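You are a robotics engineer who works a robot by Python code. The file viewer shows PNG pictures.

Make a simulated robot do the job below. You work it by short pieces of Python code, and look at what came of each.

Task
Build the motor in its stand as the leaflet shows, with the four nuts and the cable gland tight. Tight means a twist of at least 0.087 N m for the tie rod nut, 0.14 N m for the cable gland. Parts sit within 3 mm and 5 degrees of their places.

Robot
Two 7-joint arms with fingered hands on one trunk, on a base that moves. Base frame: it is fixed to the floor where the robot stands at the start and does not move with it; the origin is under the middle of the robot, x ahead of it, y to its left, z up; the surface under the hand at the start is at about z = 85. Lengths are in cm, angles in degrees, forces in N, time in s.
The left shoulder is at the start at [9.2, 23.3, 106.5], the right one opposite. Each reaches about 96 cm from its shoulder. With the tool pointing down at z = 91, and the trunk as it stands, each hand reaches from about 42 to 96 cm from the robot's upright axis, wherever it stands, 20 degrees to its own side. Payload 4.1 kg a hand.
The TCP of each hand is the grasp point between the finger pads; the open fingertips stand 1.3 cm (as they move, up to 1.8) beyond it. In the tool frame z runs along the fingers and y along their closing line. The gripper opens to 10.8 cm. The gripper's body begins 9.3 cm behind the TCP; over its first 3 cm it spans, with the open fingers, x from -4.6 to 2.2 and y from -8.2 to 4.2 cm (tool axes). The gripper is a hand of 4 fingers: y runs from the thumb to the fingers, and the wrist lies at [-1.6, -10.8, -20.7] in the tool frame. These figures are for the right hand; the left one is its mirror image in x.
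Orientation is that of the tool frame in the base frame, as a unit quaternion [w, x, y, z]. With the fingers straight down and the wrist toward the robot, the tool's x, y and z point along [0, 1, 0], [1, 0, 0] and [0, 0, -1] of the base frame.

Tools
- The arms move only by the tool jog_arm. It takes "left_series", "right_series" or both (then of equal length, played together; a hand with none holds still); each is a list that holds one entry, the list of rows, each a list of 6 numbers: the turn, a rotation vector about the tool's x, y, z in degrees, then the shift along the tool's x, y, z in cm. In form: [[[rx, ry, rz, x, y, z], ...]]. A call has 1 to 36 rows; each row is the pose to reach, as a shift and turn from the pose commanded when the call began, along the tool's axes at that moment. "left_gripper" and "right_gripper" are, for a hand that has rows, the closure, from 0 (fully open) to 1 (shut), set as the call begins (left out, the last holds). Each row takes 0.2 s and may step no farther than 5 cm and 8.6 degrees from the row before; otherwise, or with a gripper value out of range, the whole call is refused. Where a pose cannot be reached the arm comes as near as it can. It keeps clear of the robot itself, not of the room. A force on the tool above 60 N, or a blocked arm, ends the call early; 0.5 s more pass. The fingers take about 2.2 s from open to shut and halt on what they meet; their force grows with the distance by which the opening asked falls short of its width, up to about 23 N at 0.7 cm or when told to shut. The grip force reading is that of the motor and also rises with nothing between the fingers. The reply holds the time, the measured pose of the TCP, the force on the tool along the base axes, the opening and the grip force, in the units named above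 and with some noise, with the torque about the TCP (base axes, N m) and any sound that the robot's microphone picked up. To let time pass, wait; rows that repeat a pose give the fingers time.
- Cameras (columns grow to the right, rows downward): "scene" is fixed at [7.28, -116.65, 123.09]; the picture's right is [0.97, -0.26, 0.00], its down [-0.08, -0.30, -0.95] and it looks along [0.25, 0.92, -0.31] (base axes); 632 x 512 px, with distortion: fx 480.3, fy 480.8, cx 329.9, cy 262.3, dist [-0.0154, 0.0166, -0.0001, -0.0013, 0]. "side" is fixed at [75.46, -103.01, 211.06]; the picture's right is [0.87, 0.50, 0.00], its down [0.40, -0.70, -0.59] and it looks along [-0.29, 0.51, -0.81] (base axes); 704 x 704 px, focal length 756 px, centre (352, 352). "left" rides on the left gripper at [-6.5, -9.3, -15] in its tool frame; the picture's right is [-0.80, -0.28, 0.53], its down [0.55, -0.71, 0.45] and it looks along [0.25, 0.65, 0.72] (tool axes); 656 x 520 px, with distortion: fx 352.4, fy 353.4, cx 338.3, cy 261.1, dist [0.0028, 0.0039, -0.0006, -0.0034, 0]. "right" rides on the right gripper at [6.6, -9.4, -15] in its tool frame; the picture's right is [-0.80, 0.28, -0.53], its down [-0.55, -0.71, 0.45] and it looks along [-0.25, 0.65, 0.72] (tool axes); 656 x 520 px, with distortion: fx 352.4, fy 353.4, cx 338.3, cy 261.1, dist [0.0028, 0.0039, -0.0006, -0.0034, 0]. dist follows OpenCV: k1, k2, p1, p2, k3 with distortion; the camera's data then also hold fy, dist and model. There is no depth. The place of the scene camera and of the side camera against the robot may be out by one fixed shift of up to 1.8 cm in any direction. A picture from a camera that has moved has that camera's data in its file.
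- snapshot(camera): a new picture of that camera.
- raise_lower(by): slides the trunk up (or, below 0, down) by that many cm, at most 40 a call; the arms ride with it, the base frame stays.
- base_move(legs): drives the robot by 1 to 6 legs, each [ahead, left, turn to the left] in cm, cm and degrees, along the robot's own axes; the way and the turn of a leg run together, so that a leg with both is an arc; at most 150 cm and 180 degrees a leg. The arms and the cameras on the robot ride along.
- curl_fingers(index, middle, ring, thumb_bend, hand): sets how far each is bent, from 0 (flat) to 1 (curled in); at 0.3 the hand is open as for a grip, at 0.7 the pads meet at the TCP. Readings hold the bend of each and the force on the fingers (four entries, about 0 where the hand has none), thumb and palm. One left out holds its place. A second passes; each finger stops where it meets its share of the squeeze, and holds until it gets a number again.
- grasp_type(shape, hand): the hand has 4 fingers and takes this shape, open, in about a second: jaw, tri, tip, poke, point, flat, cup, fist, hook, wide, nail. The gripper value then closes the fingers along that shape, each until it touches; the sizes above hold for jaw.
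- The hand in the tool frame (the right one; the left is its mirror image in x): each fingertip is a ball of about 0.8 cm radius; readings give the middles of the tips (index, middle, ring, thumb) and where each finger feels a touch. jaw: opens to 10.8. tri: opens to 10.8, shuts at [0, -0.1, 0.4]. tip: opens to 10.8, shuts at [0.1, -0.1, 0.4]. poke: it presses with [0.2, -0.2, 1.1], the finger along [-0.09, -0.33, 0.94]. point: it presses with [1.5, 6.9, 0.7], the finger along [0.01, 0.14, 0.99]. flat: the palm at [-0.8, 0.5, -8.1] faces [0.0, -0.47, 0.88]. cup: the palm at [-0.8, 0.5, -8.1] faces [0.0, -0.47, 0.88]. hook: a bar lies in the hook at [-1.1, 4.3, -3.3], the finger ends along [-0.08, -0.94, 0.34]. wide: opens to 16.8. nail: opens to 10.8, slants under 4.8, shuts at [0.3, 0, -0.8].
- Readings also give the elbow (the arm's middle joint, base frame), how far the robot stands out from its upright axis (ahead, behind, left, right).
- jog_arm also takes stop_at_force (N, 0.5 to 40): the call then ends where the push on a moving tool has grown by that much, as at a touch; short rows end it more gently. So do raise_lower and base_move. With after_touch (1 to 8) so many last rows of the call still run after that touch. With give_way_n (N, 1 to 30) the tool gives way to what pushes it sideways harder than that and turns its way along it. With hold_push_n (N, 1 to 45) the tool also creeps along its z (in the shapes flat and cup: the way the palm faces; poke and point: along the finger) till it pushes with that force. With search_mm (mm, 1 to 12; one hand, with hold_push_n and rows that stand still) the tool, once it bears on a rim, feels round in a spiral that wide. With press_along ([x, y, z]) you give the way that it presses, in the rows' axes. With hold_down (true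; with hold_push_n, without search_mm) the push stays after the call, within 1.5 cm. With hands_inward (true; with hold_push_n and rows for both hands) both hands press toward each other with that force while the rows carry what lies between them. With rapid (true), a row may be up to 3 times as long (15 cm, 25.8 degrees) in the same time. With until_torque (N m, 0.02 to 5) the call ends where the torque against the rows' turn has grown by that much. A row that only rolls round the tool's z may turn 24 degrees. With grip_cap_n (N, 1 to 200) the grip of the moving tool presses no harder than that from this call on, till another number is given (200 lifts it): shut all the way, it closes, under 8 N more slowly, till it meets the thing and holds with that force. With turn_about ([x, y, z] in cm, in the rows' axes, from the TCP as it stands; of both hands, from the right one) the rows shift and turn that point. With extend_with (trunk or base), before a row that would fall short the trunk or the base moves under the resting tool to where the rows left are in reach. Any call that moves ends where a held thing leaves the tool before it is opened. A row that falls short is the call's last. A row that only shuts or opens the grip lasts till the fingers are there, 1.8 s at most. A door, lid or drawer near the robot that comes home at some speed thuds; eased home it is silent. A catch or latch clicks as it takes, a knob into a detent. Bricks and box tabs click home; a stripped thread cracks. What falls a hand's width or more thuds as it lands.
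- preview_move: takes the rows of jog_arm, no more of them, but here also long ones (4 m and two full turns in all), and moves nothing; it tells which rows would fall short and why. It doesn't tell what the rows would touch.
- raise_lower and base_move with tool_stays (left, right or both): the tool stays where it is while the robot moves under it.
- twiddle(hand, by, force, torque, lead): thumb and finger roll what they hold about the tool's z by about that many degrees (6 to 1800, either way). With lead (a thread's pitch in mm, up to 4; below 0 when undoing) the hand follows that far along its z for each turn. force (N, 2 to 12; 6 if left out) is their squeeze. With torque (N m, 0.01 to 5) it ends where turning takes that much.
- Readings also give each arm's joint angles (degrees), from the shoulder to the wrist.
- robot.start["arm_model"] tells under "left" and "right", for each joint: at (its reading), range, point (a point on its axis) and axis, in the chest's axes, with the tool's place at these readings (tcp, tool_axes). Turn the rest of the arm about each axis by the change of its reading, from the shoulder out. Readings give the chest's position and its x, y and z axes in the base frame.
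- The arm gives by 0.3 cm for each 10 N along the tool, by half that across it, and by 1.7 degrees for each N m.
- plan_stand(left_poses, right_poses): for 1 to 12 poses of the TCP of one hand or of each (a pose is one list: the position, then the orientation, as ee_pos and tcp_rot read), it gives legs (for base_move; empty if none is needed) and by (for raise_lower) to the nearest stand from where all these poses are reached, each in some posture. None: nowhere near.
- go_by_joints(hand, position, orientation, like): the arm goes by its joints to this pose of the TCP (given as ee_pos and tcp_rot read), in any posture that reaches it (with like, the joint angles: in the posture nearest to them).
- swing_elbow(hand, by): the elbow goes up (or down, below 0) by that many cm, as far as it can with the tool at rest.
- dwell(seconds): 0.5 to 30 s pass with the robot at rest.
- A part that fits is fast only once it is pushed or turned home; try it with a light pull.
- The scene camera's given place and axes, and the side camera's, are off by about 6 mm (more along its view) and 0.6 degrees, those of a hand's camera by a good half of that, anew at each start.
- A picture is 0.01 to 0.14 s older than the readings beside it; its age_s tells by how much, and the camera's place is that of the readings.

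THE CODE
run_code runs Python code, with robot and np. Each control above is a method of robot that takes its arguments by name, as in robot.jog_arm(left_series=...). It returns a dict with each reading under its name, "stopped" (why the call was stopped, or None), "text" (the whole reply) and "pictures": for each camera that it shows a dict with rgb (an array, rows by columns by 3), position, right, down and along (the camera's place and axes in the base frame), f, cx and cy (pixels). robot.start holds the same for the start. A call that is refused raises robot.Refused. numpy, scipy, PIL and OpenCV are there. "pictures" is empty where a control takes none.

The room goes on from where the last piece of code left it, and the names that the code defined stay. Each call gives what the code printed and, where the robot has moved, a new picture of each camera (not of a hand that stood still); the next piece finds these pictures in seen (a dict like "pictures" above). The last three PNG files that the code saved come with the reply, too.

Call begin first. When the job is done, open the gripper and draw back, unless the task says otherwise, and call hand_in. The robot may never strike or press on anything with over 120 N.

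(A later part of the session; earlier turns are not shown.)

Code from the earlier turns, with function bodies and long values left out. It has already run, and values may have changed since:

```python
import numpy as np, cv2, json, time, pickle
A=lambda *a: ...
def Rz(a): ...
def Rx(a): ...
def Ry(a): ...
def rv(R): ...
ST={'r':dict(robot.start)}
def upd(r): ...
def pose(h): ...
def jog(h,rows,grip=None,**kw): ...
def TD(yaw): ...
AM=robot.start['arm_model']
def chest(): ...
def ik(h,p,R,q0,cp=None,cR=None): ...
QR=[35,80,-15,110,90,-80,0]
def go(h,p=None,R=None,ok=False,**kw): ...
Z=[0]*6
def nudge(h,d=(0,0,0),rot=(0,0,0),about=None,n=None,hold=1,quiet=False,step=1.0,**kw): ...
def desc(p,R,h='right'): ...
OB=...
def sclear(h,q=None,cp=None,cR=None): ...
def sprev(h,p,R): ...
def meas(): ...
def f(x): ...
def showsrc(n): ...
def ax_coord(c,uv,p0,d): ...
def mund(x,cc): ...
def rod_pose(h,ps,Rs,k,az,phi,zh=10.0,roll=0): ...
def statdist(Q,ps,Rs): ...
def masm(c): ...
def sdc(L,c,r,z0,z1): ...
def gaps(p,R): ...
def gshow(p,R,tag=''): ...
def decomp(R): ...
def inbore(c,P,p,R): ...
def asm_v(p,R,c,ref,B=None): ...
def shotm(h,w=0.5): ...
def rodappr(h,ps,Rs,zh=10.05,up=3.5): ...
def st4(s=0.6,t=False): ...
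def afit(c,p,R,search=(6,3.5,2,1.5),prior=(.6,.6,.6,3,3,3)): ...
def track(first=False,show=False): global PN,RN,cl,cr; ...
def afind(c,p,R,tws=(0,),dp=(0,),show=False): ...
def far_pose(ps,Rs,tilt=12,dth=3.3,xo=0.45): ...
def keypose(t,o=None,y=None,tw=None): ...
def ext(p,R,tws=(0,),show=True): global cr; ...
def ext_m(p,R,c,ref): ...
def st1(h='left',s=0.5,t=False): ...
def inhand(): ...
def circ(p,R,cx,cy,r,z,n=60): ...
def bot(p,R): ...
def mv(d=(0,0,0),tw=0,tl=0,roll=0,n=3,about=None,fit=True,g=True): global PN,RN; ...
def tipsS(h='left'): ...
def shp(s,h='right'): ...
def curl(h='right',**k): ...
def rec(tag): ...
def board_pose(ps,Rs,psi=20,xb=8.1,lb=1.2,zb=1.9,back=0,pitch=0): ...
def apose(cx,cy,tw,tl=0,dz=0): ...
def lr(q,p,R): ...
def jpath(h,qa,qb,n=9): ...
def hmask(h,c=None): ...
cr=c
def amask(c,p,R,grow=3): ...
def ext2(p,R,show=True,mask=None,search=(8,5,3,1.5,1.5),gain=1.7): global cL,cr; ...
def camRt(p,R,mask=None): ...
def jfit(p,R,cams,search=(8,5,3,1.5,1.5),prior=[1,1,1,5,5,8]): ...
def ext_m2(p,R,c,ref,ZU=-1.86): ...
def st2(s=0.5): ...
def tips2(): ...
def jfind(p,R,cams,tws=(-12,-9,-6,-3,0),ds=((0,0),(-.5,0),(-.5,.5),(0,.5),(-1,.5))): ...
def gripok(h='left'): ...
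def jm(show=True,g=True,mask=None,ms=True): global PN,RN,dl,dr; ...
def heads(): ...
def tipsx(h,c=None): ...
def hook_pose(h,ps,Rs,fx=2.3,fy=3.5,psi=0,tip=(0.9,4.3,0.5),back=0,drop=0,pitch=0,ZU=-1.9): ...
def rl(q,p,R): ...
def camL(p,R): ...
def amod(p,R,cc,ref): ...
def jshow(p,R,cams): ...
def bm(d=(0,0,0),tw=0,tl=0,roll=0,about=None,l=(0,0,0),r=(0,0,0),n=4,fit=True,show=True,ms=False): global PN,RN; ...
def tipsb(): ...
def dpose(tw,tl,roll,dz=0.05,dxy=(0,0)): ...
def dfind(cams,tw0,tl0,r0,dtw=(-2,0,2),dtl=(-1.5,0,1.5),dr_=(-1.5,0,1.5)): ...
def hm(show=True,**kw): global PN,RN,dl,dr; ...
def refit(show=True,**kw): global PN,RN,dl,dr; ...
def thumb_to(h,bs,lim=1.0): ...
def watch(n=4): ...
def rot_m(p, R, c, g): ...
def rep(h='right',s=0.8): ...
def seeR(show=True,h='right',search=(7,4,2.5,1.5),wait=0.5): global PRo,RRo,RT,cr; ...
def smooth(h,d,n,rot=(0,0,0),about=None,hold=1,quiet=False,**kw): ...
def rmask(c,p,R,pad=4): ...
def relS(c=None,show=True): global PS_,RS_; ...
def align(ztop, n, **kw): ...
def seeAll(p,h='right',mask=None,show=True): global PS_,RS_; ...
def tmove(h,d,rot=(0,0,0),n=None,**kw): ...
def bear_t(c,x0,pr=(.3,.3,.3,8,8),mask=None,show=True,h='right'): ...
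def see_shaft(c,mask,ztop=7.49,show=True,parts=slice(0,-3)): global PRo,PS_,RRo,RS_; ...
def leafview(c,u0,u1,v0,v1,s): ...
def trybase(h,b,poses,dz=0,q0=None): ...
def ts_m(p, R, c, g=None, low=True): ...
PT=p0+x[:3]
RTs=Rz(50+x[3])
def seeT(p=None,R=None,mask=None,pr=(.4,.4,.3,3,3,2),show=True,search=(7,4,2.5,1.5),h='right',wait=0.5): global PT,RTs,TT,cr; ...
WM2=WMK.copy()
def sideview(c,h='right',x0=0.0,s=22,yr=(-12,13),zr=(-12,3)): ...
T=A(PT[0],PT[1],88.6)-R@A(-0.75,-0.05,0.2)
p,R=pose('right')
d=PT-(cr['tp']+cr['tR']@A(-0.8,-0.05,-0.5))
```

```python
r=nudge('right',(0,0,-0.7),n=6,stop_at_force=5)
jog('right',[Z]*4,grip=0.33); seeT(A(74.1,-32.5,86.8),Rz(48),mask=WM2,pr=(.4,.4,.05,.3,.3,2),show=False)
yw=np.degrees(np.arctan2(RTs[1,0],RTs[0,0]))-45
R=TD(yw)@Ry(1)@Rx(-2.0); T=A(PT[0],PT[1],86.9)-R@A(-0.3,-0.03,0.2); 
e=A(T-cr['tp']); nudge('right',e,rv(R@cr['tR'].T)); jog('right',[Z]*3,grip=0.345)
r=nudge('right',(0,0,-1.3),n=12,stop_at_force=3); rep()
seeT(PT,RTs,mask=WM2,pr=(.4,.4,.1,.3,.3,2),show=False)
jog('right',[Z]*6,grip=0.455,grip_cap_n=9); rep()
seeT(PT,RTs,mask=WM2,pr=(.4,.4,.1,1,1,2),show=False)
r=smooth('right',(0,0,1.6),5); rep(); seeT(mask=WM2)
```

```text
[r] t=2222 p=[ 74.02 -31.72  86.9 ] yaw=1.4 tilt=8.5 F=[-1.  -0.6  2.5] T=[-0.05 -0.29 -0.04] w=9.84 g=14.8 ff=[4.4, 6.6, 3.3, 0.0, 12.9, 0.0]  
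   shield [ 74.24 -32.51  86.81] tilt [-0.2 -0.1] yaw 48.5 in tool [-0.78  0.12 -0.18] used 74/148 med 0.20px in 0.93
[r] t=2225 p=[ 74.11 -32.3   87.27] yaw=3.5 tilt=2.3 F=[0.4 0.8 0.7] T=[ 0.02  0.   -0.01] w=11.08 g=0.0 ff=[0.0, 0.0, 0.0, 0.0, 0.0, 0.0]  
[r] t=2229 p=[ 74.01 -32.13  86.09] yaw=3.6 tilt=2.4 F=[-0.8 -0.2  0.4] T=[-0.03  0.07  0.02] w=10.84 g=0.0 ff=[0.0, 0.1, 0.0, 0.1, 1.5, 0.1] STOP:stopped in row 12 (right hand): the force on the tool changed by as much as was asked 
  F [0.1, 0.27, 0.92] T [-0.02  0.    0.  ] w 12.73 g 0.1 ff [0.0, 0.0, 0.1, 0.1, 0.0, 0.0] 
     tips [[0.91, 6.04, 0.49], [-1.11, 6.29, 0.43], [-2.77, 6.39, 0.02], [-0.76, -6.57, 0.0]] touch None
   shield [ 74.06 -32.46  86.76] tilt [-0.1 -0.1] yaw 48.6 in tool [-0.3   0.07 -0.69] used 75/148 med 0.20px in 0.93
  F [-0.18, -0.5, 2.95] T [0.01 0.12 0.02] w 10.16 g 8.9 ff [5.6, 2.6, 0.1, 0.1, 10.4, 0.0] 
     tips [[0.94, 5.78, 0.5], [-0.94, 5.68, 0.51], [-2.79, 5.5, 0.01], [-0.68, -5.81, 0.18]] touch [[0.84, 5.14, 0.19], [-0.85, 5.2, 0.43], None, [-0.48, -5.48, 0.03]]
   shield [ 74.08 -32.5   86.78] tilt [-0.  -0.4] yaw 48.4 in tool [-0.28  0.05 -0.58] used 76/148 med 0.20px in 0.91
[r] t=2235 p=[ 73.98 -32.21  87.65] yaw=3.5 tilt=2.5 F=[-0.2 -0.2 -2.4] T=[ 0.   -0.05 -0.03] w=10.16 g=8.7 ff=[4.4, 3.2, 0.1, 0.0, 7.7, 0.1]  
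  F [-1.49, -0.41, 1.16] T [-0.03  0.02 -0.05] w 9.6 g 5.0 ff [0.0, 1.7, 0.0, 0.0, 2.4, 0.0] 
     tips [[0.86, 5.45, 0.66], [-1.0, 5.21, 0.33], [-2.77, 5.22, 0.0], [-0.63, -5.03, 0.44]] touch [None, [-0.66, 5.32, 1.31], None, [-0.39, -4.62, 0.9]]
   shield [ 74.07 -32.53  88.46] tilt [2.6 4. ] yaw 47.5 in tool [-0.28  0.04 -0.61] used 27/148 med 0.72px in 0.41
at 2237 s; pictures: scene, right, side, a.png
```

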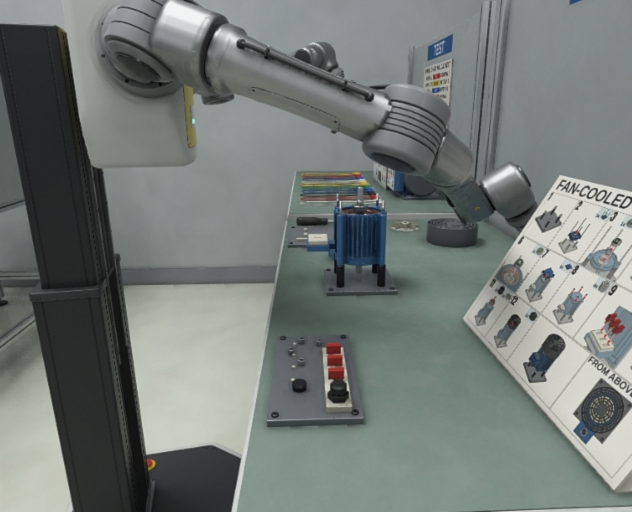

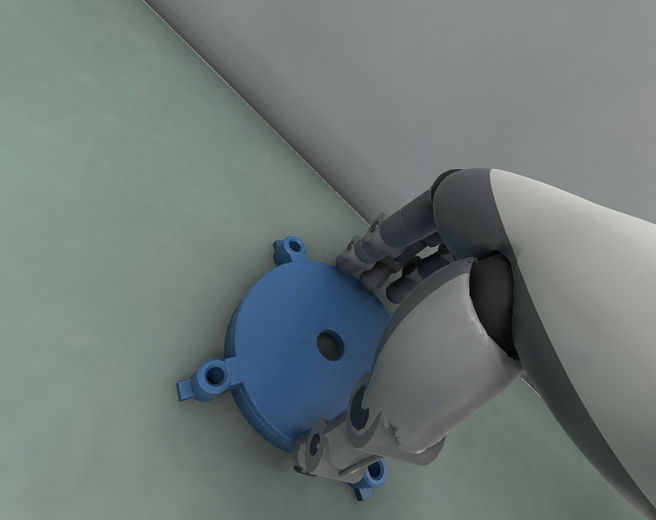

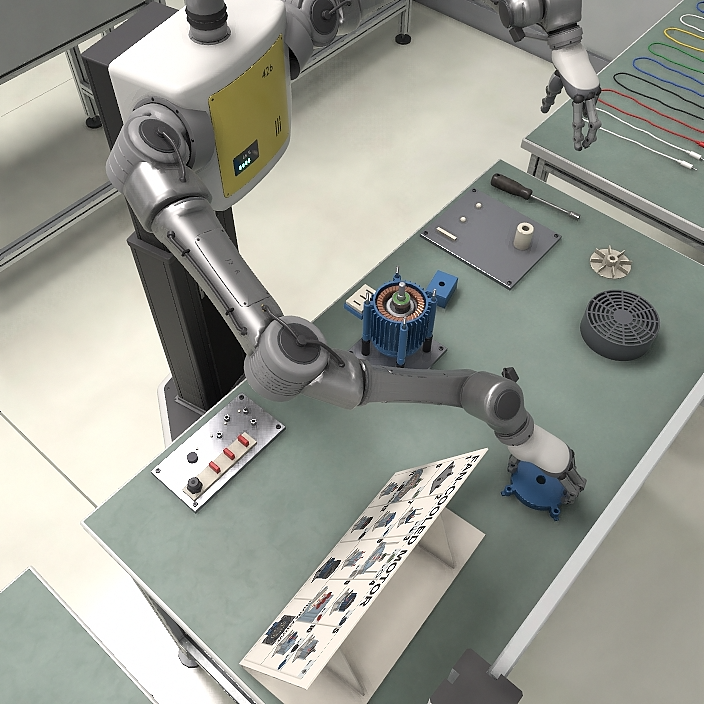

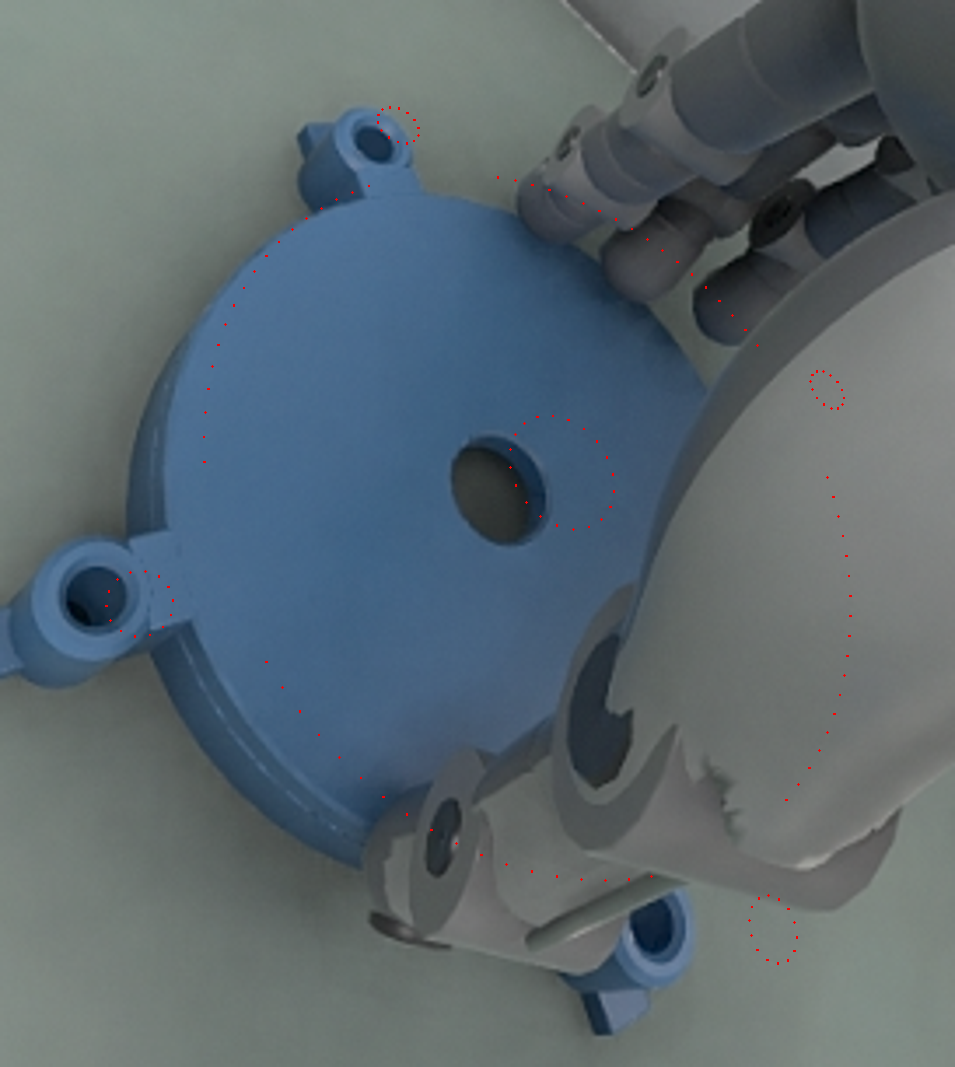

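```python
jog('right',[Z]*3,grip=0.3); nudge('right',(0,0,1.0),quiet=True)
seeT(A(74.1,-32.5,86.8),Rz(48.4),mask=WM2,pr=(.6,.6,.05,.3,.3,3),search=(10,6,3,1.5))
def lug_pose(h,C,yaw,roll=30,rad=6.15,dz=-0.8):
    # C: centre of the shield's top face; yaw: direction of the right-hand lug
    a=yaw if h=='right' else yaw+180
    L=A(C)+Rz(a)@A(rad,0,0)+A(0,0,dz)
    R=TD(yaw+90)@Ry(roll if h=='right' else -roll)
    return L-R@A(0.1 if h=='right' else -0.1,0,0.35),R
for h in ('right','left'):
    p,R=lug_pose(h,A(64,-12,86.8),-41.5); desc(p,R,h)
for S in ((64,-12),(62,-8),(64,-17)):
    sprev('right',A(*S,86.4),TD(3.5))
for b in ((-8,-14,0),(-10,-24,12),(-12,-30,20)):
  for h in ('right','left'):
    trybase(h,b,[lug_pose(h,A(64,-12,86.8),-41.5),lug_pose(h,A(38.2,-19.35,110),-56.4),lug_pose(h,A(38.2,-19.35,103.3),-56.4)],dz=-6)
```

```text
shield [ 74.41 -32.4   86.8 ] tilt [-0.1 -0.1] yaw 45.8 in tool [-0.22  0.26  1.88] used 95/148 med 0.15px in 0.97
  tcp [ 68.8  -16.25  86.25] yaw 49 tilt 30 wrist [ 70.44 -32.11 103.38] cam [ 64.15 -23.97 102.24]
  tcp [59.2  -7.75 86.25] yaw 49 tilt 30 wrist [ 43.25  -8.06 103.38] cam [ 51.37 -13.76 103.51]
   right q [ 63.  21. -85.  76.  29. -60.  85.] e0.00 {'rotor': 33.0, 'rods': -1.2, 'leaf': 18.9, 'lid': 13.6, 'bench': 13.3}
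   right q [ 63.  17. -85.  76.  28. -64.  87.] e0.00 {'rotor': 29.6, 'rods': -3.3, 'leaf': 21.3, 'lid': 11.2, 'bench': 13.3}
   right q [ 61.  28. -85.  81.  28. -59.  84.] e0.00 {'rotor': 37.6, 'rods': -0.2, 'leaf': 16.8, 'lid': 16.7, 'bench': 13.3}
   (-8, -14, 0) -6 [ 69. -16.  86.] q [ 69.  10. -33.  21.  91. -67. -34.] e0.3 {'rotor': 50.4, 'rods': 5.1, 'leaf': 11.1, 'lid': 29.5, 'bench': 10.3}
   (-8, -14, 0) -6 [ 42. -25. 109.] q [ 39.  57. -26. 137.  79. -70.  51.] e0.0 {'rotor': 62.4, 'rods': 17.6, 'leaf': 24.8, 'lid': 42.6, 'bench': 17.1}
   (-8, -14, 0) -6 [ 42. -25. 103.] q [ 32.  54. -30. 135.  71. -66.  46.] e0.0 {'rotor': 59.5, 'rods': 12.5, 'leaf': 21.5, 'lid': 38.1, 'bench': 13.0}
   (-8, -14, 0) -6 [59. -8. 86.] q [ 30.  15. -47.  97. -11. -88. 113.] e0.0 {'rotor': 19.5, 'rods': -2.0, 'leaf': 32.6, 'lid': 2.6, 'bench': 3.1}
   (-8, -14, 0) -6 [ 35. -14. 109.] q [  89.   30.  -82.  141.   54. -112.  169.] e7.7 {'rotor': 29.2, 'rods': 14.6, 'leaf': 43.8, 'lid': 31.6, 'bench': 33.3}
   (-8, -14, 0) -6 [ 35. -14. 103.] q [   7.  -19.  -50.  136.  -46. -112.   62.] e0.0 {'rotor': 40.9, 'rods': 12.3, 'leaf': 48.5, 'lid': 20.9, 'bench': 26.5}
   (-10, -24, 12) -6 [ 69. -16.  86.] q [ 60.  21. -35.  42.  87. -62. -17.] e0.0 {'rotor': 50.5, 'rods': 10.7, 'leaf': 6.9, 'lid': 34.3, 'bench': 10.2}
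   (-10, -24, 12) -6 [ 42. -25. 109.] q [ 37.  58. -27. 141.  67. -71.  65.] e0.0 {'rotor': 62.4, 'rods': 17.6, 'leaf': 21.4, 'lid': 42.6, 'bench': 16.6}
   (-10, -24, 12) -6 [ 42. -25. 103.] q [ 29.  54. -31. 139.  58. -68.  60.] e0.0 {'rotor': 59.5, 'rods': 12.5, 'leaf': 21.5, 'lid': 38.1, 'bench': 12.1}
   (-10, -24, 12) -6 [59. -8. 86.] q [ 35.  13. -47.  89.  -5. -77. 104.] e0.0 {'rotor': 24.2, 'rods': -2.6, 'leaf': 31.8, 'lid': 4.5, 'bench': 5.2}
   (-10, -24, 12) -6 [ 35. -14. 109.] q [  59.   31.  -62.  141.   29. -112.  127.] e5.8 {'rotor': 24.5, 'rods': 14.0, 'leaf': 46.3, 'lid': 20.6, 'bench': 15.7}
   (-10, -24, 12) -6 [ 35. -14. 103.] q [  13.  -14.  -41.  138.  -28. -112.   56.] e0.0 {'rotor': 43.6, 'rods': 11.9, 'leaf': 48.0, 'lid': 22.6, 'bench': 24.0}
   (-12, -30, 20) -6 [ 69. -16.  86.] q [ 59.  24. -33.  41.  86. -59. -14.] e0.0 {'rotor': 50.4, 'rods': 12.3, 'leaf': 6.2, 'lid': 34.6, 'bench': 10.2}
   (-12, -30, 20) -6 [ 42. -25. 109.] q [ 36.  59. -27. 140.  62. -72.  71.] e0.0 {'rotor': 62.4, 'rods': 17.6, 'leaf': 18.5, 'lid': 42.6, 'bench': 16.6}
   (-12, -30, 20) -6 [ 42. -25. 103.] q [ 28.  54. -30. 138.  53. -69.  66.] e0.0 {'rotor': 59.5, 'rods': 12.5, 'leaf': 19.4, 'lid': 38.1, 'bench': 11.9}
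   (-12, -30, 20) -6 [59. -8. 86.] q [ 41.   9. -47.  78.  -0. -68.  99.] e0.0 {'rotor': 25.4, 'rods': -2.7, 'leaf': 31.3, 'lid': 6.0, 'bench': 7.0}
   (-12, -30, 20) -6 [ 35. -14. 109.] q [  49.   25.  -51.  141.   23. -112.  108.] e1.7 {'rotor': 32.3, 'rods': 16.4, 'leaf': 50.0, 'lid': 21.7, 'bench': 32.3}
   (-12, -30, 20) -6 [ 35. -14. 103.] q [  27.    7.  -44.  137.   -2. -111.   78.] e0.0 {'rotor': 38.9, 'rods': 12.5, 'leaf': 48.5, 'lid': 21.6, 'bench': 26.7}
at 2240 s; pictures: scene, right, side, a.png
```

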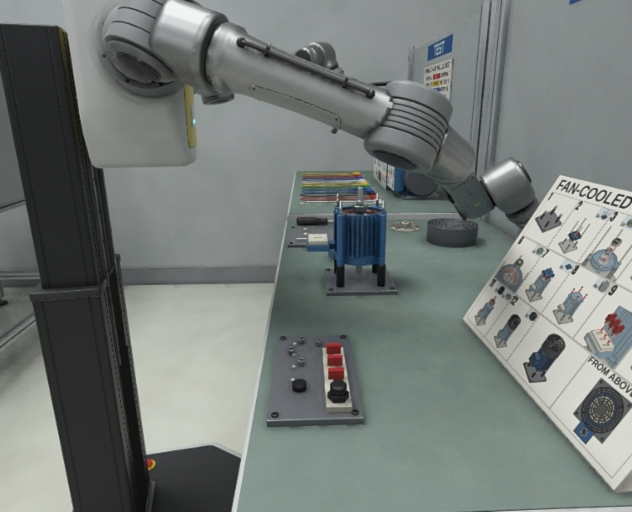

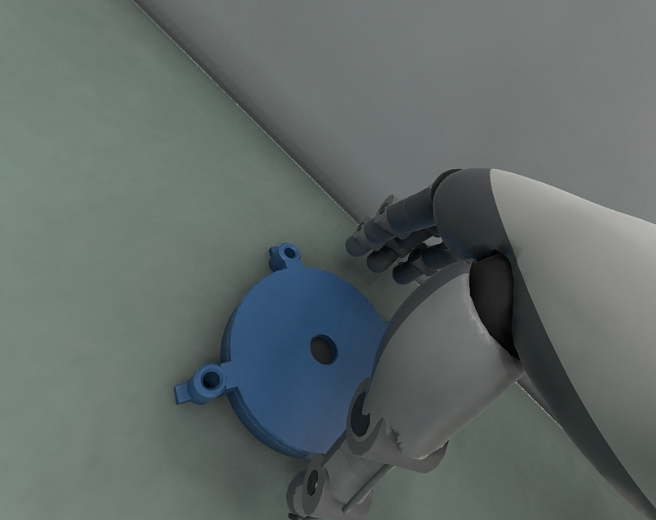

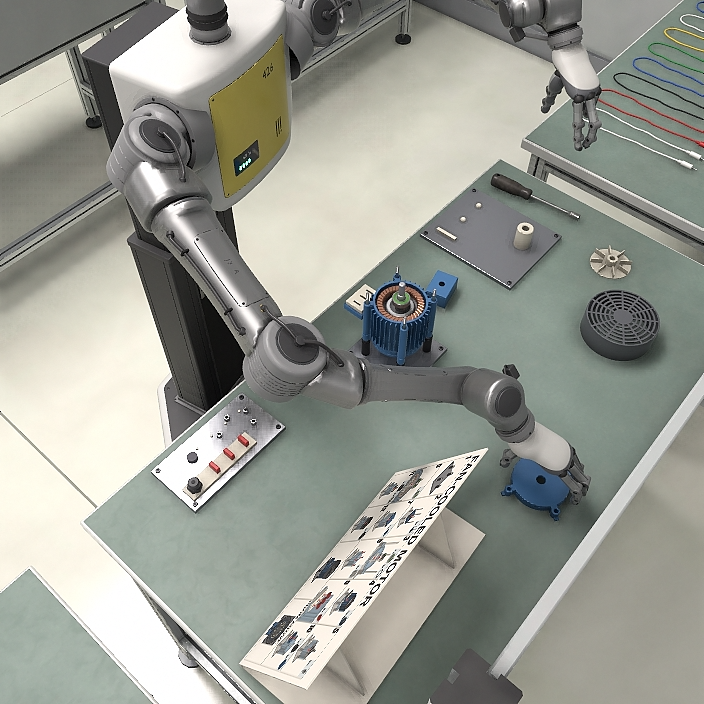

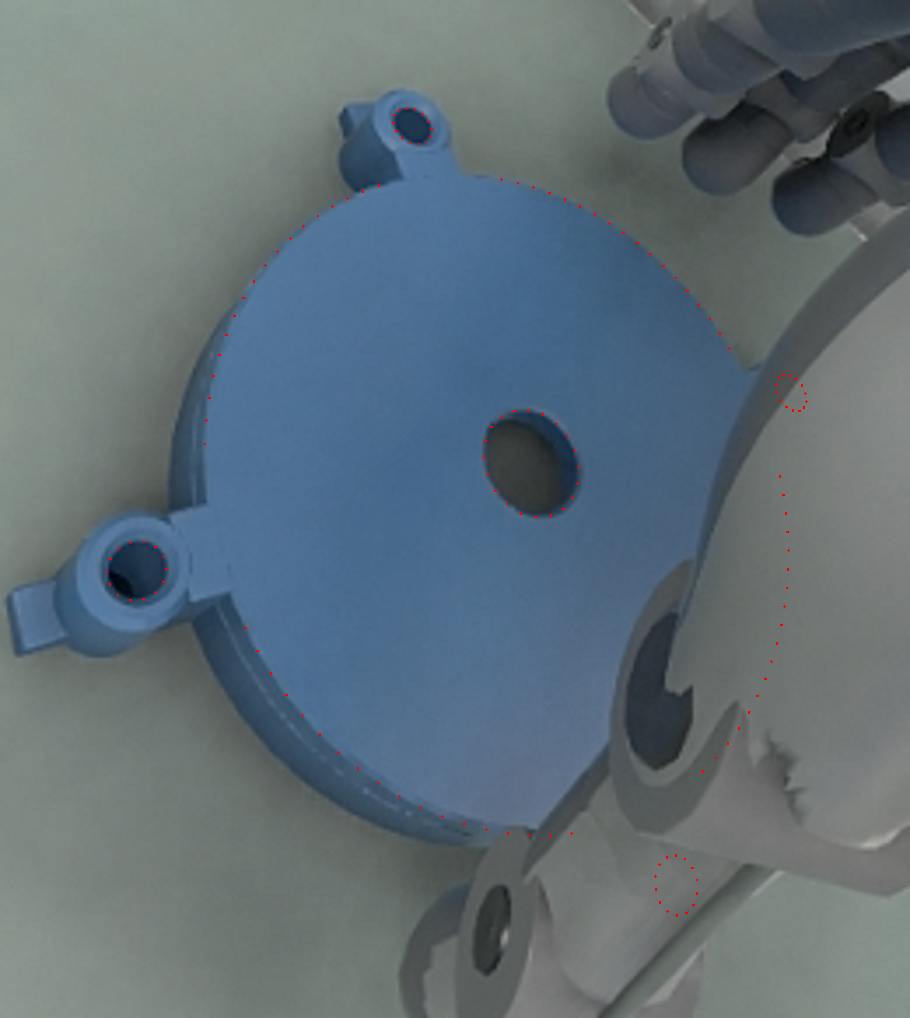

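```python
from PIL import Image
for k in ['scene','side','right']:
    r=robot.snapshot(camera=k)
    c=r['pictures'][k]
    Image.fromarray(c['rgb']).save(f'now_{k}.png')
print(r['text'][:1500])
```

```text
taken
at 2240 s; pictures: now_scene.png, now_side.png, now_right.png
```

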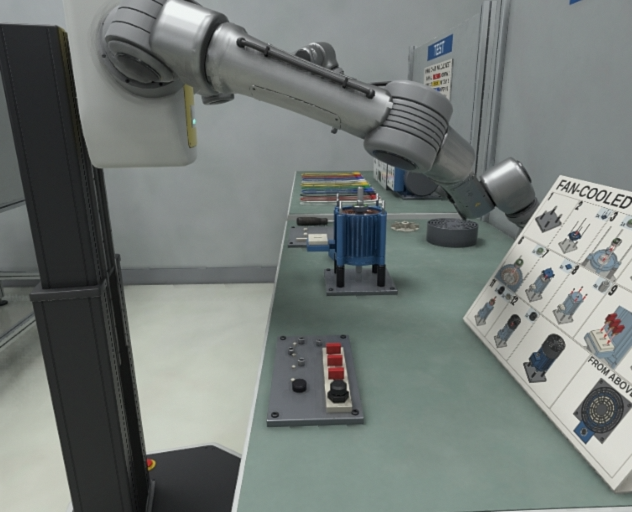

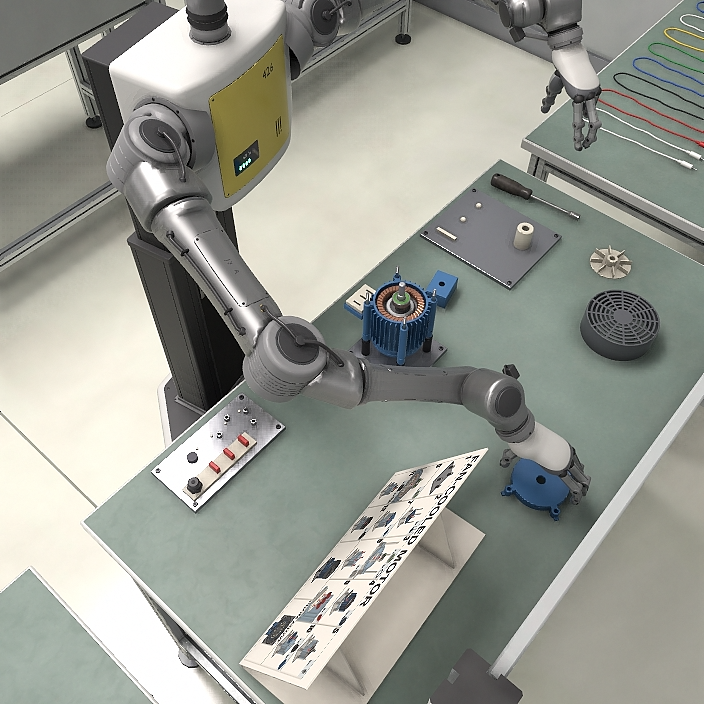

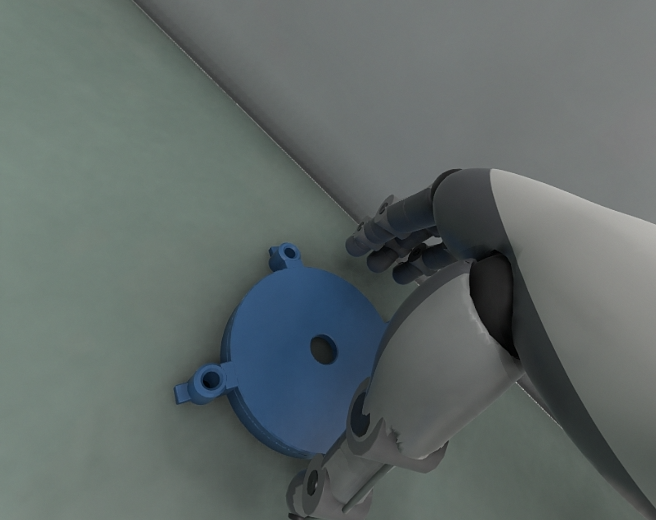

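```python
print(AM['right']['range'],AM['left']['range'])
upd(robot.dwell(seconds=0.5)); print(ST['r']['text'][:2200])
def chest_at(b,dz=0):
    cp,cR=chest(); b0=ST['r']['robot x, y, heading']; Q=Rz(b[2]-b0[2])
    return A(b[0],b[1],0)+Q@(cp-A(b0[0],b0[1],0))+A(0,0,dz),Q@cR
def marg(h,q):
    rg=A(AM[h]['range']); return np.minimum(q-rg[:,0],rg[:,1]-q).min()
for b in [(-8,-14,0),(-10,-8,0),(-12,-10,10)]:
  for C,yw in [((72,-15,86.8),-75),((70,-12,86.8),-80),((68,-12,86.8),-90)]:
    for dz in (0,-8):
        cp,cR=chest_at(b,dz); o=[]
        for h in ('right','left'):
            p,R=lug_pose(h,C,yw,20); q,e=ik(h,p,R,A(QR),cp,cR); s=sclear(h,q,cp,cR)
            o.append('%s %s e%.1f m%.0f rods %.0f leaf %.0f'%(h[0],q.round().astype(int),e,marg(h,q),s['rods'],s['leaf']))
        print(b,C[:2],yw,dz,' | '.join(o))
```

```text
[[-66.0, 170.0], [-23.0, 147.0], [-147.0, 147.0], [2.0, 144.0], [-164.0, 164.0], [-115.0, 115.0], [-172.0, 172.0]] [[-66.0, 170.0], [-23.0, 147.0], [-147.0, 147.0], [2.0, 144.0], [-164.0, 164.0], [-115.0, 115.0], [-172.0, 172.0]]
clock: 2240.1
left_ee_pos: [50.16, 25.25, 116.1]
left_tcp_rot: [-0.001, 0.867, 0.499, 0.001]
left_wrist_force: [-1.3, 0.6, 0.3]
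left_mean force: [0.01, 0.66, 0.05]
left_torque: [-0.04, 0.02, -0.03]
left_gripper_width: 10.56
left_grip_force: 0.1
left_shape: tri
left_bend: [0.3, 0.3, 0.95, 0.31]
left_finger forces: [0.0, 0.0, 0.0, 0.0, 0.0, 0.1]
left_fingertips: [[-0.88, 6.08, 0.41], [1.04, 6.08, 0.34], [2.68, -0.58, -6.03], [0.67, -6.1, 0.18]]
left_joint angles: [28.8, 82.5, -16.2, 121.6, 83.1, -66.0, 14.0]
left_elbow: [11.15, 46.76, 129.02]
right_ee_pos: [74.02, -32.3, 88.69]
right_tcp_rot: [0.006, 0.685, 0.729, 0.021]
right_wrist_force: [-0.3, 0.5, -0.2]
right_mean force: [0.14, 0.08, -0.08]
right_torque: [-0.02, 0.01, 0.04]
right_gripper_width: 11.83
right_grip_force: 0.1
right_shape: wide
right_bend: [0.29, 0.28, 0.28, 0.37]
right_finger forces: [0.0, 0.1, 0.0, 0.1, 0.0, 0.0]
right_fingertips: [[0.85, 6.64, 0.09], [-1.02, 6.61, 0.17], [-2.82, 6.69, -0.14], [-0.82, -6.49, -0.08]]
right_joint angles: [63.5, 36.7, -84.2, 67.8, 40.6, -40.1, 67.3]
right_elbow: [34.28, -51.63, 119.84]
trunk travel left (down, up): [-82.0, 12.0]
robot x, y, heading: [-8.07, -13.7, -0.2]
stands out: [90.5, 28.9, 68.4, 45.5]
chest position: [-7.46, -13.62, 131.27]
chest axes: [[1.0, -0.0039, -0.0042], [0.0039, 1.0, -0.0011], [0.0043, 0.0011, 1.0]]
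stops so far: 1, the hardest at 96 N
(-8, -14, 0) (72, -15) -75 0 r [ 53  17 -43  50  56 -43  19] e0.0 m40 rods 7 leaf 9 | l [ 43  14 -45  67  13 -56  74] e0.0 m37 rods 9 leaf 34
(-8, -14, 0) (72, -15) -75 -8 r [ 55  23 -42  63  54 -52  28] e0.0 m46 rods 8 leaf 9 | l [ 47  20 -46  78  19 -66  76] e0.0 m43 rods 9 leaf 34
(-8, -14, 0) (70, -12) -80 0 r [ 48  17 -45  61  41 -46  38] e0.0 m40 rods 4 leaf 12 | l [ 40  19 -43  73  18 -55  66] e0.0 m42 rods 11 leaf 38
(-8, -14, 0) (70, -12) -80 -8 r [ 51  22 -44  72  43 -55  43] e0.0 m45 rods 5 leaf 10 | l [ 44  24 -44  83  23 -65  69] e0.0 m47 rods 11 leaf 38
(-8, -14, 0) (68, -12) -90 0 r [ 42  18 -45  72  25 -52  57] e0.0 m41 rods 2 leaf 14 | l [ 40  21 -43  75  27 -52  54] e0.0 m44 rods 12 leaf 40
(-8, -14, 0) (68, -12) -90 -8 r [ 46  23 -45  83  29 -61  61] e0.0 m46 rods 2 leaf 12 | l [ 44  26 -43  85  31 -61  58] e0.0 m49 rods 13 leaf 40
(-10, -8, 0) (72, -15) -75 0 r [ 57  19 -40  39  66 -43   5] e0.0 m37 rods 6 leaf 8 | l [ 50   7 -48  54  13 -52  77] e0.0 m30 rods 9 leaf 34
(-10, -8, 0) (72, -15) -75 -8 r [ 56  25 -40  56  61 -52  17] e0.0 m48 rods 6 leaf 9 | l [ 53  13 -49  67  18 -63  78] e0.0 m36 rods 9 leaf 34
(-10, -8, 0) (70, -12) -80 0 r [ 49  21 -42  57  50 -45  28] e0.0 m44 rods 2 leaf 12 | l [ 46  12 -46  63  17 -53  70] e0.0 m35 rods 11 leaf 38
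(-10, -8, 0) (70, -12) -80 -8 r [ 51  26 -41  68  49 -53  35] e0.0 m49 rods 4 leaf 12 | l [ 50  17 -47  74  22 -63  72] e0.0 m40 rods 11 leaf 38
(-10, -8, 0) (68, -12) -90 0 r [ 42  22 -42  70  32 -50  50] e0.0 m45 rods 0 leaf 14 | l [ 45  15 -46  65  26 -50  57] e0.0 m38 rods 13 leaf 40
(-10, -8, 0) (68, -12) -90 -8 r [ 45  27 -42  80  35 -58  54] e0.0 m50 rods 1 leaf 14 | l [ 49  20 -46  76  30 -59  60] e0.0 m43 rods 13 leaf 40
(-12, -10, 10) (72, -15) -75 0 r [ 48  30 -36  51  61 -44  14] e0.0 m49 rods 6 leaf 9 | l [ 69  -9 -79  17  50 -30  72] e0.0 m14 rods 8 leaf 34
(-12, -10, 10) (72, -15) -75 -8 r [ 49  35 -35  64  59 -52  23] e0.0 m58 rods 7 leaf 9 | l [ 64  -1 -53  44  26 -51  71] e0.0 m22 rods 9 leaf 34
(-12, -10, 10) (70, -12) -80 0 r [ 43  30 -37  64  47 -46  33] e0.0 m53 rods 3 leaf 12 | l [ 58  -1 -51  38  27 -41  61] e0.0 m22 rods 11 leaf 38
(-12, -10, 10) (70, -12) -80 -8 r [ 45  35 -36  74  48 -54  39] e0.0 m58 rods 5 leaf 12 | l [ 60   5 -51  54  28 -53  65] e0.0 m28 rods 11 leaf 38
(-12, -10, 10) (68, -12) -90 0 r [ 36  30 -36  75  30 -51  53] e0.0 m53 rods 1 leaf 14 | l [ 58   1 -51  41  38 -40  45] e0.0 m24 rods 12 leaf 39
(-12, -10, 10) (68, -12) -90 -8 r [ 39  36 -36  85  34 -59  57] e0.0 m56 rods 2 leaf 13 | l [ 60   7 -50  56  37 -51  51] e0.0 m30 rods 12 leaf 40
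at 2240 s; pictures: scene, side
```

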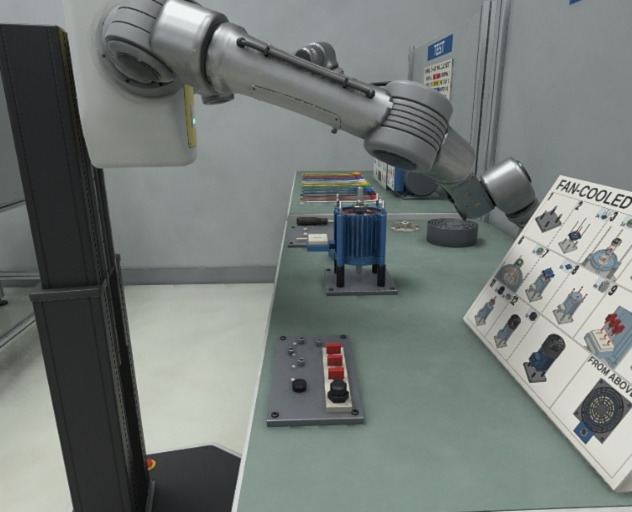

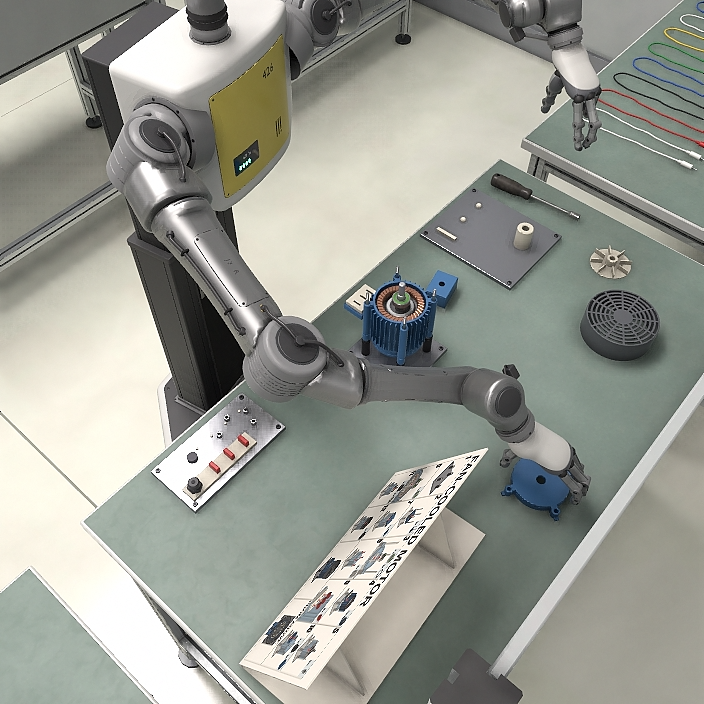

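```python
for b in [(-22,-19,0),(-26,-19,0),(-22,-26,0),(-24,-32,12),(-20,-40,20)]:
  for zz in (109.5,103.3):
    for dz in (8,):
        cp,cR=chest_at(b,dz); o=[]
        for h in ('right','left'):
            p,R=lug_pose(h,(38.2,-19.4,zz),-56.4,20); q,e=ik(h,p,R,A(QR),cp,cR); s=sclear(h,q,cp,cR)
            o.append('%s %s e%.1f m%.0f rods %.0f leaf %.0f'%(h[0],q.round().astype(int),e,marg(h,q),s['rods'],s['leaf']))
        print(b,zz,dz,' | '.join(o))
cp,cR=chest()
for C,yw in [((72,-15,86.8),-56.4),((72,-17,86.8),-65),((73,-13,86.8),-56.4)]:
        o=[]
        for h in ('right','left'):
            p,R=lug_pose(h,C,yw,20); q,e=ik(h,p,R,A(QR),cp,cR); s=sclear(h,q,cp,cR)
            o.append('%s %s e%.1f m%.0f rods %.0f leaf %.0f'%(h[0],q.round().astype(int),e,marg(h,q),s['rods'],s['leaf']))
        print(C[:2],yw,' | '.join(o))
for p,y in [((74,-32.3,86.4),3.5),((73.5,-25,86.4),0),((73,-15,86.4),-8.7),((73,-15,86.4),3.5),((73,-15,86.4),62),((73,-15,86.4),81)]:
    print(p,y,end=''); sprev('right',A(p),TD(y))
```

```text
(-22, -19, 0) 109.5 8 r [ 43  38 -42 108  58 -66  33] e0.0 m36 rods 18 leaf 27 | l [  39   25  -57  124    6 -110  109] e0.0 m5 rods 18 leaf 50
(-22, -19, 0) 103.3 8 r [ 39  35 -43 103  55 -61  29] e0.0 m41 rods 12 leaf 24 | l [  30   22  -57  118   -3 -102  105] e0.0 m13 rods 12 leaf 47
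(-26, -19, 0) 109.5 8 r [ 47  35 -41  99  61 -65  28] e0.0 m45 rods 18 leaf 27 | l [  41   25  -55  118    8 -106  107] e0.0 m9 rods 18 leaf 50
(-26, -19, 0) 103.3 8 r [ 43  33 -43  94  59 -60  24] e0.0 m50 rods 12 leaf 24 | l [ 33  22 -55 111   0 -98 104] e0.0 m17 rods 12 leaf 47
(-22, -26, 0) 109.5 8 r [ 47  30 -46 105  53 -67  39] e0.0 m39 rods 18 leaf 27 | l [  33   33  -51  129    8 -106  105] e0.0 m9 rods 18 leaf 50
(-22, -26, 0) 103.3 8 r [ 42  28 -48 100  49 -62  35] e0.0 m44 rods 12 leaf 24 | l [ 25  30 -51 123  -1 -98 101] e0.0 m17 rods 12 leaf 47
(-24, -32, 12) 109.5 8 r [ 42  37 -42 108  48 -67  46] e0.0 m36 rods 18 leaf 27 | l [ 39  28 -52 119  13 -96  96] e0.0 m19 rods 18 leaf 50
(-24, -32, 12) 103.3 8 r [ 38  34 -43 103  44 -62  42] e0.0 m41 rods 12 leaf 24 | l [ 32  25 -52 113   5 -89  93] e0.0 m26 rods 12 leaf 47
(-20, -40, 20) 109.5 8 r [ 39  37 -43 115  39 -71  58] e0.0 m29 rods 18 leaf 27 | l [ 38  31 -51 121  16 -91  90] e0.0 m23 rods 18 leaf 50
(-20, -40, 20) 103.3 8 r [ 34  34 -44 109  34 -66  54] e0.0 m35 rods 12 leaf 24 | l [ 31  28 -50 115   9 -84  86] e0.0 m29 rods 12 leaf 47
(72, -15) -56.4 r [ 70   7 -44  10  95 -48 -34] e2.9 m8 rods 8 leaf 9 | l [ 42  11 -47  68   1 -69  97] e0.0 m34 rods 4 leaf 30
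(72, -17) -65 r [ 64  12 -39  24  79 -46 -17] e0.0 m22 rods 8 leaf 7 | l [ 43  11 -47  66   5 -63  88] e0.0 m34 rods 5 leaf 30
(73, -13) -56.4 r [ 70   6 -46  10  95 -47 -32] e4.1 m8 rods 7 leaf 11 | l [ 42  12 -46  67   2 -67  95] e0.0 m35 rods 6 leaf 32
(74, -32.3, 86.4) 3.5   right q [ 64.  33. -86.  62.  45. -39.  64.] e0.00 {'rotor': 50.9, 'rods': 12.4, 'leaf': 6.9, 'lid': 30.7, 'bench': 13.3}
(73.5, -25, 86.4) 0   right q [ 64.  26. -85.  60.  40. -46.  72.] e0.00 {'rotor': 43.7, 'rods': 7.7, 'leaf': 13.1, 'lid': 24.8, 'bench': 13.3}
(73, -15, 86.4) -8.7   right q [ 67.  11. -84.  49.  38. -54.  81.] e0.00 {'rotor': 32.8, 'rods': 2.2, 'leaf': 19.4, 'lid': 17.8, 'bench': 13.3}
(73, -15, 86.4) 3.5   right q [ 67.  15. -86.  52.  41. -46.  71.] e0.00 {'rotor': 35.0, 'rods': 3.3, 'leaf': 17.8, 'lid': 19.0, 'bench': 13.3}
(73, -15, 86.4) 62   right q [ 68.   9. -57.  28.  90. -48. -46.] e1.19 {'rotor': 43.6, 'rods': 7.3, 'leaf': 16.0, 'lid': 30.1, 'bench': 13.2}
(73, -15, 86.4) 81   right q [ 71.   5. -47.  17.  92. -60. -73.] e4.22 {'rotor': 45.4, 'rods': 7.2, 'leaf': 15.4, 'lid': 30.5, 'bench': 13.5}
at 2240 s; pictures: none, as the robot has not moved
```

```python
qn=A(ST['r']['right_joint angles'])
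for roll in (6,12):
  for p,y in [((74,-32.3,86.4),3.5),((73.5,-25,86.4),-15),((73,-20,86.4),-15),((73,-17,86.4),-15),((75,-17,86.4),-15)]:
    print(roll,p,y,end=''); sprev('right',A(p),TD(y)@Ry(roll))
cp,cR=chest()
for C,yw in [((73,-18,86.8),-75),((73,-20,86.8),-75),((74,-18,86.8),-70),((73,-20,86.8),-85)]:
        o=[]
        for h in ('right','left'):
            p,R=lug_pose(h,C,yw,20); q,e=ik(h,p,R,A(QR),cp,cR); s=sclear(h,q,cp,cR)
            o.append('%s %s e%.1f m%.0f rods %.0f leaf %.0f'%(h[0],q.round().astype(int),e,marg(h,q),s['rods'],s['leaf']))
        print(C[:2],yw,' | '.join(o))
print(OB['rods'].min(0),OB['rods'].max(0),OB['leaf'].min(0),OB['leaf'].max(0))
```

```text
6 (74, -32.3, 86.4) 3.5   right q [ 63.  35. -84.  62.  49. -34.  62.] e0.00 {'rotor': 52.5, 'rods': 13.4, 'leaf': 4.6, 'lid': 32.1, 'bench': 13.1}
6 (73.5, -25, 86.4) -15   right q [ 62.  25. -80.  60.  35. -52.  87.] e0.00 {'rotor': 42.7, 'rods': 6.6, 'leaf': 13.3, 'lid': 23.7, 'bench': 13.0}
6 (73, -20, 86.4) -15   right q [ 63.  20. -80.  58.  34. -54.  89.] e0.00 {'rotor': 38.1, 'rods': 3.9, 'leaf': 15.4, 'lid': 20.3, 'bench': 13.1}
6 (73, -17, 86.4) -15   right q [ 64.  16. -81.  54.  34. -55.  89.] e0.00 {'rotor': 35.3, 'rods': 2.4, 'leaf': 17.1, 'lid': 18.6, 'bench': 13.1}
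6 (75, -17, 86.4) -15   right q [ 66.  12. -81.  45.  38. -50.  85.] e0.00 {'rotor': 35.3, 'rods': 2.7, 'leaf': 17.9, 'lid': 19.9, 'bench': 13.0}
12 (74, -32.3, 86.4) 3.5   right q [ 62.  36. -84.  61.  56. -29.  58.] e0.00 {'rotor': 54.0, 'rods': 14.5, 'leaf': 2.4, 'lid': 33.4, 'bench': 12.6}
12 (73.5, -25, 86.4) -15   right q [ 60.  27. -78.  62.  33. -47.  89.] e0.00 {'rotor': 44.3, 'rods': 7.3, 'leaf': 12.7, 'lid': 24.6, 'bench': 12.6}
12 (73, -20, 86.4) -15   right q [ 61.  22. -78.  60.  32. -50.  91.] e0.00 {'rotor': 39.7, 'rods': 4.3, 'leaf': 14.4, 'lid': 21.0, 'bench': 12.6}
12 (73, -17, 86.4) -15   right q [ 62.  18. -78.  57.  32. -51.  92.] e0.00 {'rotor': 36.9, 'rods': 2.8, 'leaf': 15.8, 'lid': 19.1, 'bench': 12.6}
12 (75, -17, 86.4) -15   right q [ 64.  15. -79.  49.  35. -47.  88.] e0.00 {'rotor': 36.9, 'rods': 3.1, 'leaf': 16.3, 'lid': 20.2, 'bench': 12.6}
(73, -18) -75 r [ 55  18 -42  45  61 -43  12] e0.0 m41 rods 9 leaf 6 | l [ 46  11 -46  61  13 -54  76] e0.0 m34 rods 8 leaf 31
(73, -20) -75 r [ 54  20 -41  45  63 -44  10] e0.0 m43 rods 11 leaf 4 | l [ 47   9 -47  59  12 -54  77] e0.0 m32 rods 6 leaf 29
(74, -18) -70 r [ 66  13 -52  21  91 -40 -13] e0.3 m19 rods 9 leaf 7 | l [ 47   9 -47  59  10 -56  82] e0.0 m32 rods 7 leaf 30
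(73, -20) -85 r [ 48  21 -41  57  45 -44  33] e0.0 m44 rods 9 leaf 5 | l [ 50  10 -47  55  22 -48  63] e0.0 m33 rods 9 leaf 31
[ 26.45 -25.06  88.  ] [ 43.88 -13.84 106.8 ] [ 45.3 -88.6  85.1] [ 66.2 -44.2 112.1]
at 2240 s; pictures: none, as the robot has not moved
```

```python
seeT(PT,RTs,mask=WM2)
R=TD(3.5)@Ry(3)@Rx(-1)
p=A(PT[0],PT[1],86.45)-R@A(-0.75,0.05,0); p[2]=86.45
go('right',p+A(0,0,1.8),R); go('right',p,R,step=0.5)
rep()
jog('right',[[0]*6]*6,grip=0.42,grip_cap_n=4); rep()
seeT(PT,RTs,mask=WM2)
```

```text
shield [ 74.42 -32.4   86.76] tilt [-0.3 -0.1] yaw 45.8 in tool [-0.22  0.27  1.92] used 95/148 med 0.15px in 0.96
[r] t=2241 p=[ 74.34 -31.53  88.19] yaw=3.6 tilt=3.1 F=[-0.3 -0.2 -0.3] T=[0.01 0.01 0.05] w=11.83 g=0.1 ff=[0.1, 0.0, 0.1, 0.0, 0.1, 0.1]  
[r] t=2242 p=[ 74.3  -31.62  86.39] yaw=3.6 tilt=3.1 F=[-0.3  0.5  0.8] T=[ 0.    0.   -0.01] w=11.83 g=0.0 ff=[0.1, 0.1, 0.1, 0.0, 0.0, 0.0]  
  F [0.03, 0.17, 0.12] T [-0.03  0.03 -0.01] w 11.83 g 0.0 ff [0.1, 0.0, 0.0, 0.0, 0.1, 0.0] 
     tips [[0.85, 6.64, 0.09], [-1.02, 6.61, 0.17], [-2.82, 6.69, -0.14], [-0.82, -6.49, -0.08]] touch None
  F [0.71, -0.53, 0.06] T [ 0.   -0.03  0.05] w 9.9 g 4.1 ff [1.8, 1.7, 0.7, 0.1, 3.2, 0.0] 
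     tips [[0.88, 5.46, 0.51], [-0.95, 5.74, 0.4], [-2.77, 5.24, -0.04], [-0.63, -5.85, 0.19]] touch [[0.74, 4.83, 0.49], [-0.85, 5.14, 0.37], [-2.5, 4.83, 0.28], [-0.5, -5.21, -0.21]]
   shield [ 74.34 -32.37  86.79] tilt [-0.2 -0.1] yaw 45.8 in tool [-0.7  -0.06 -0.32] used 76/148 med 0.19px in 0.96
at 2247 s; pictures: scene, right, side, a.png
```

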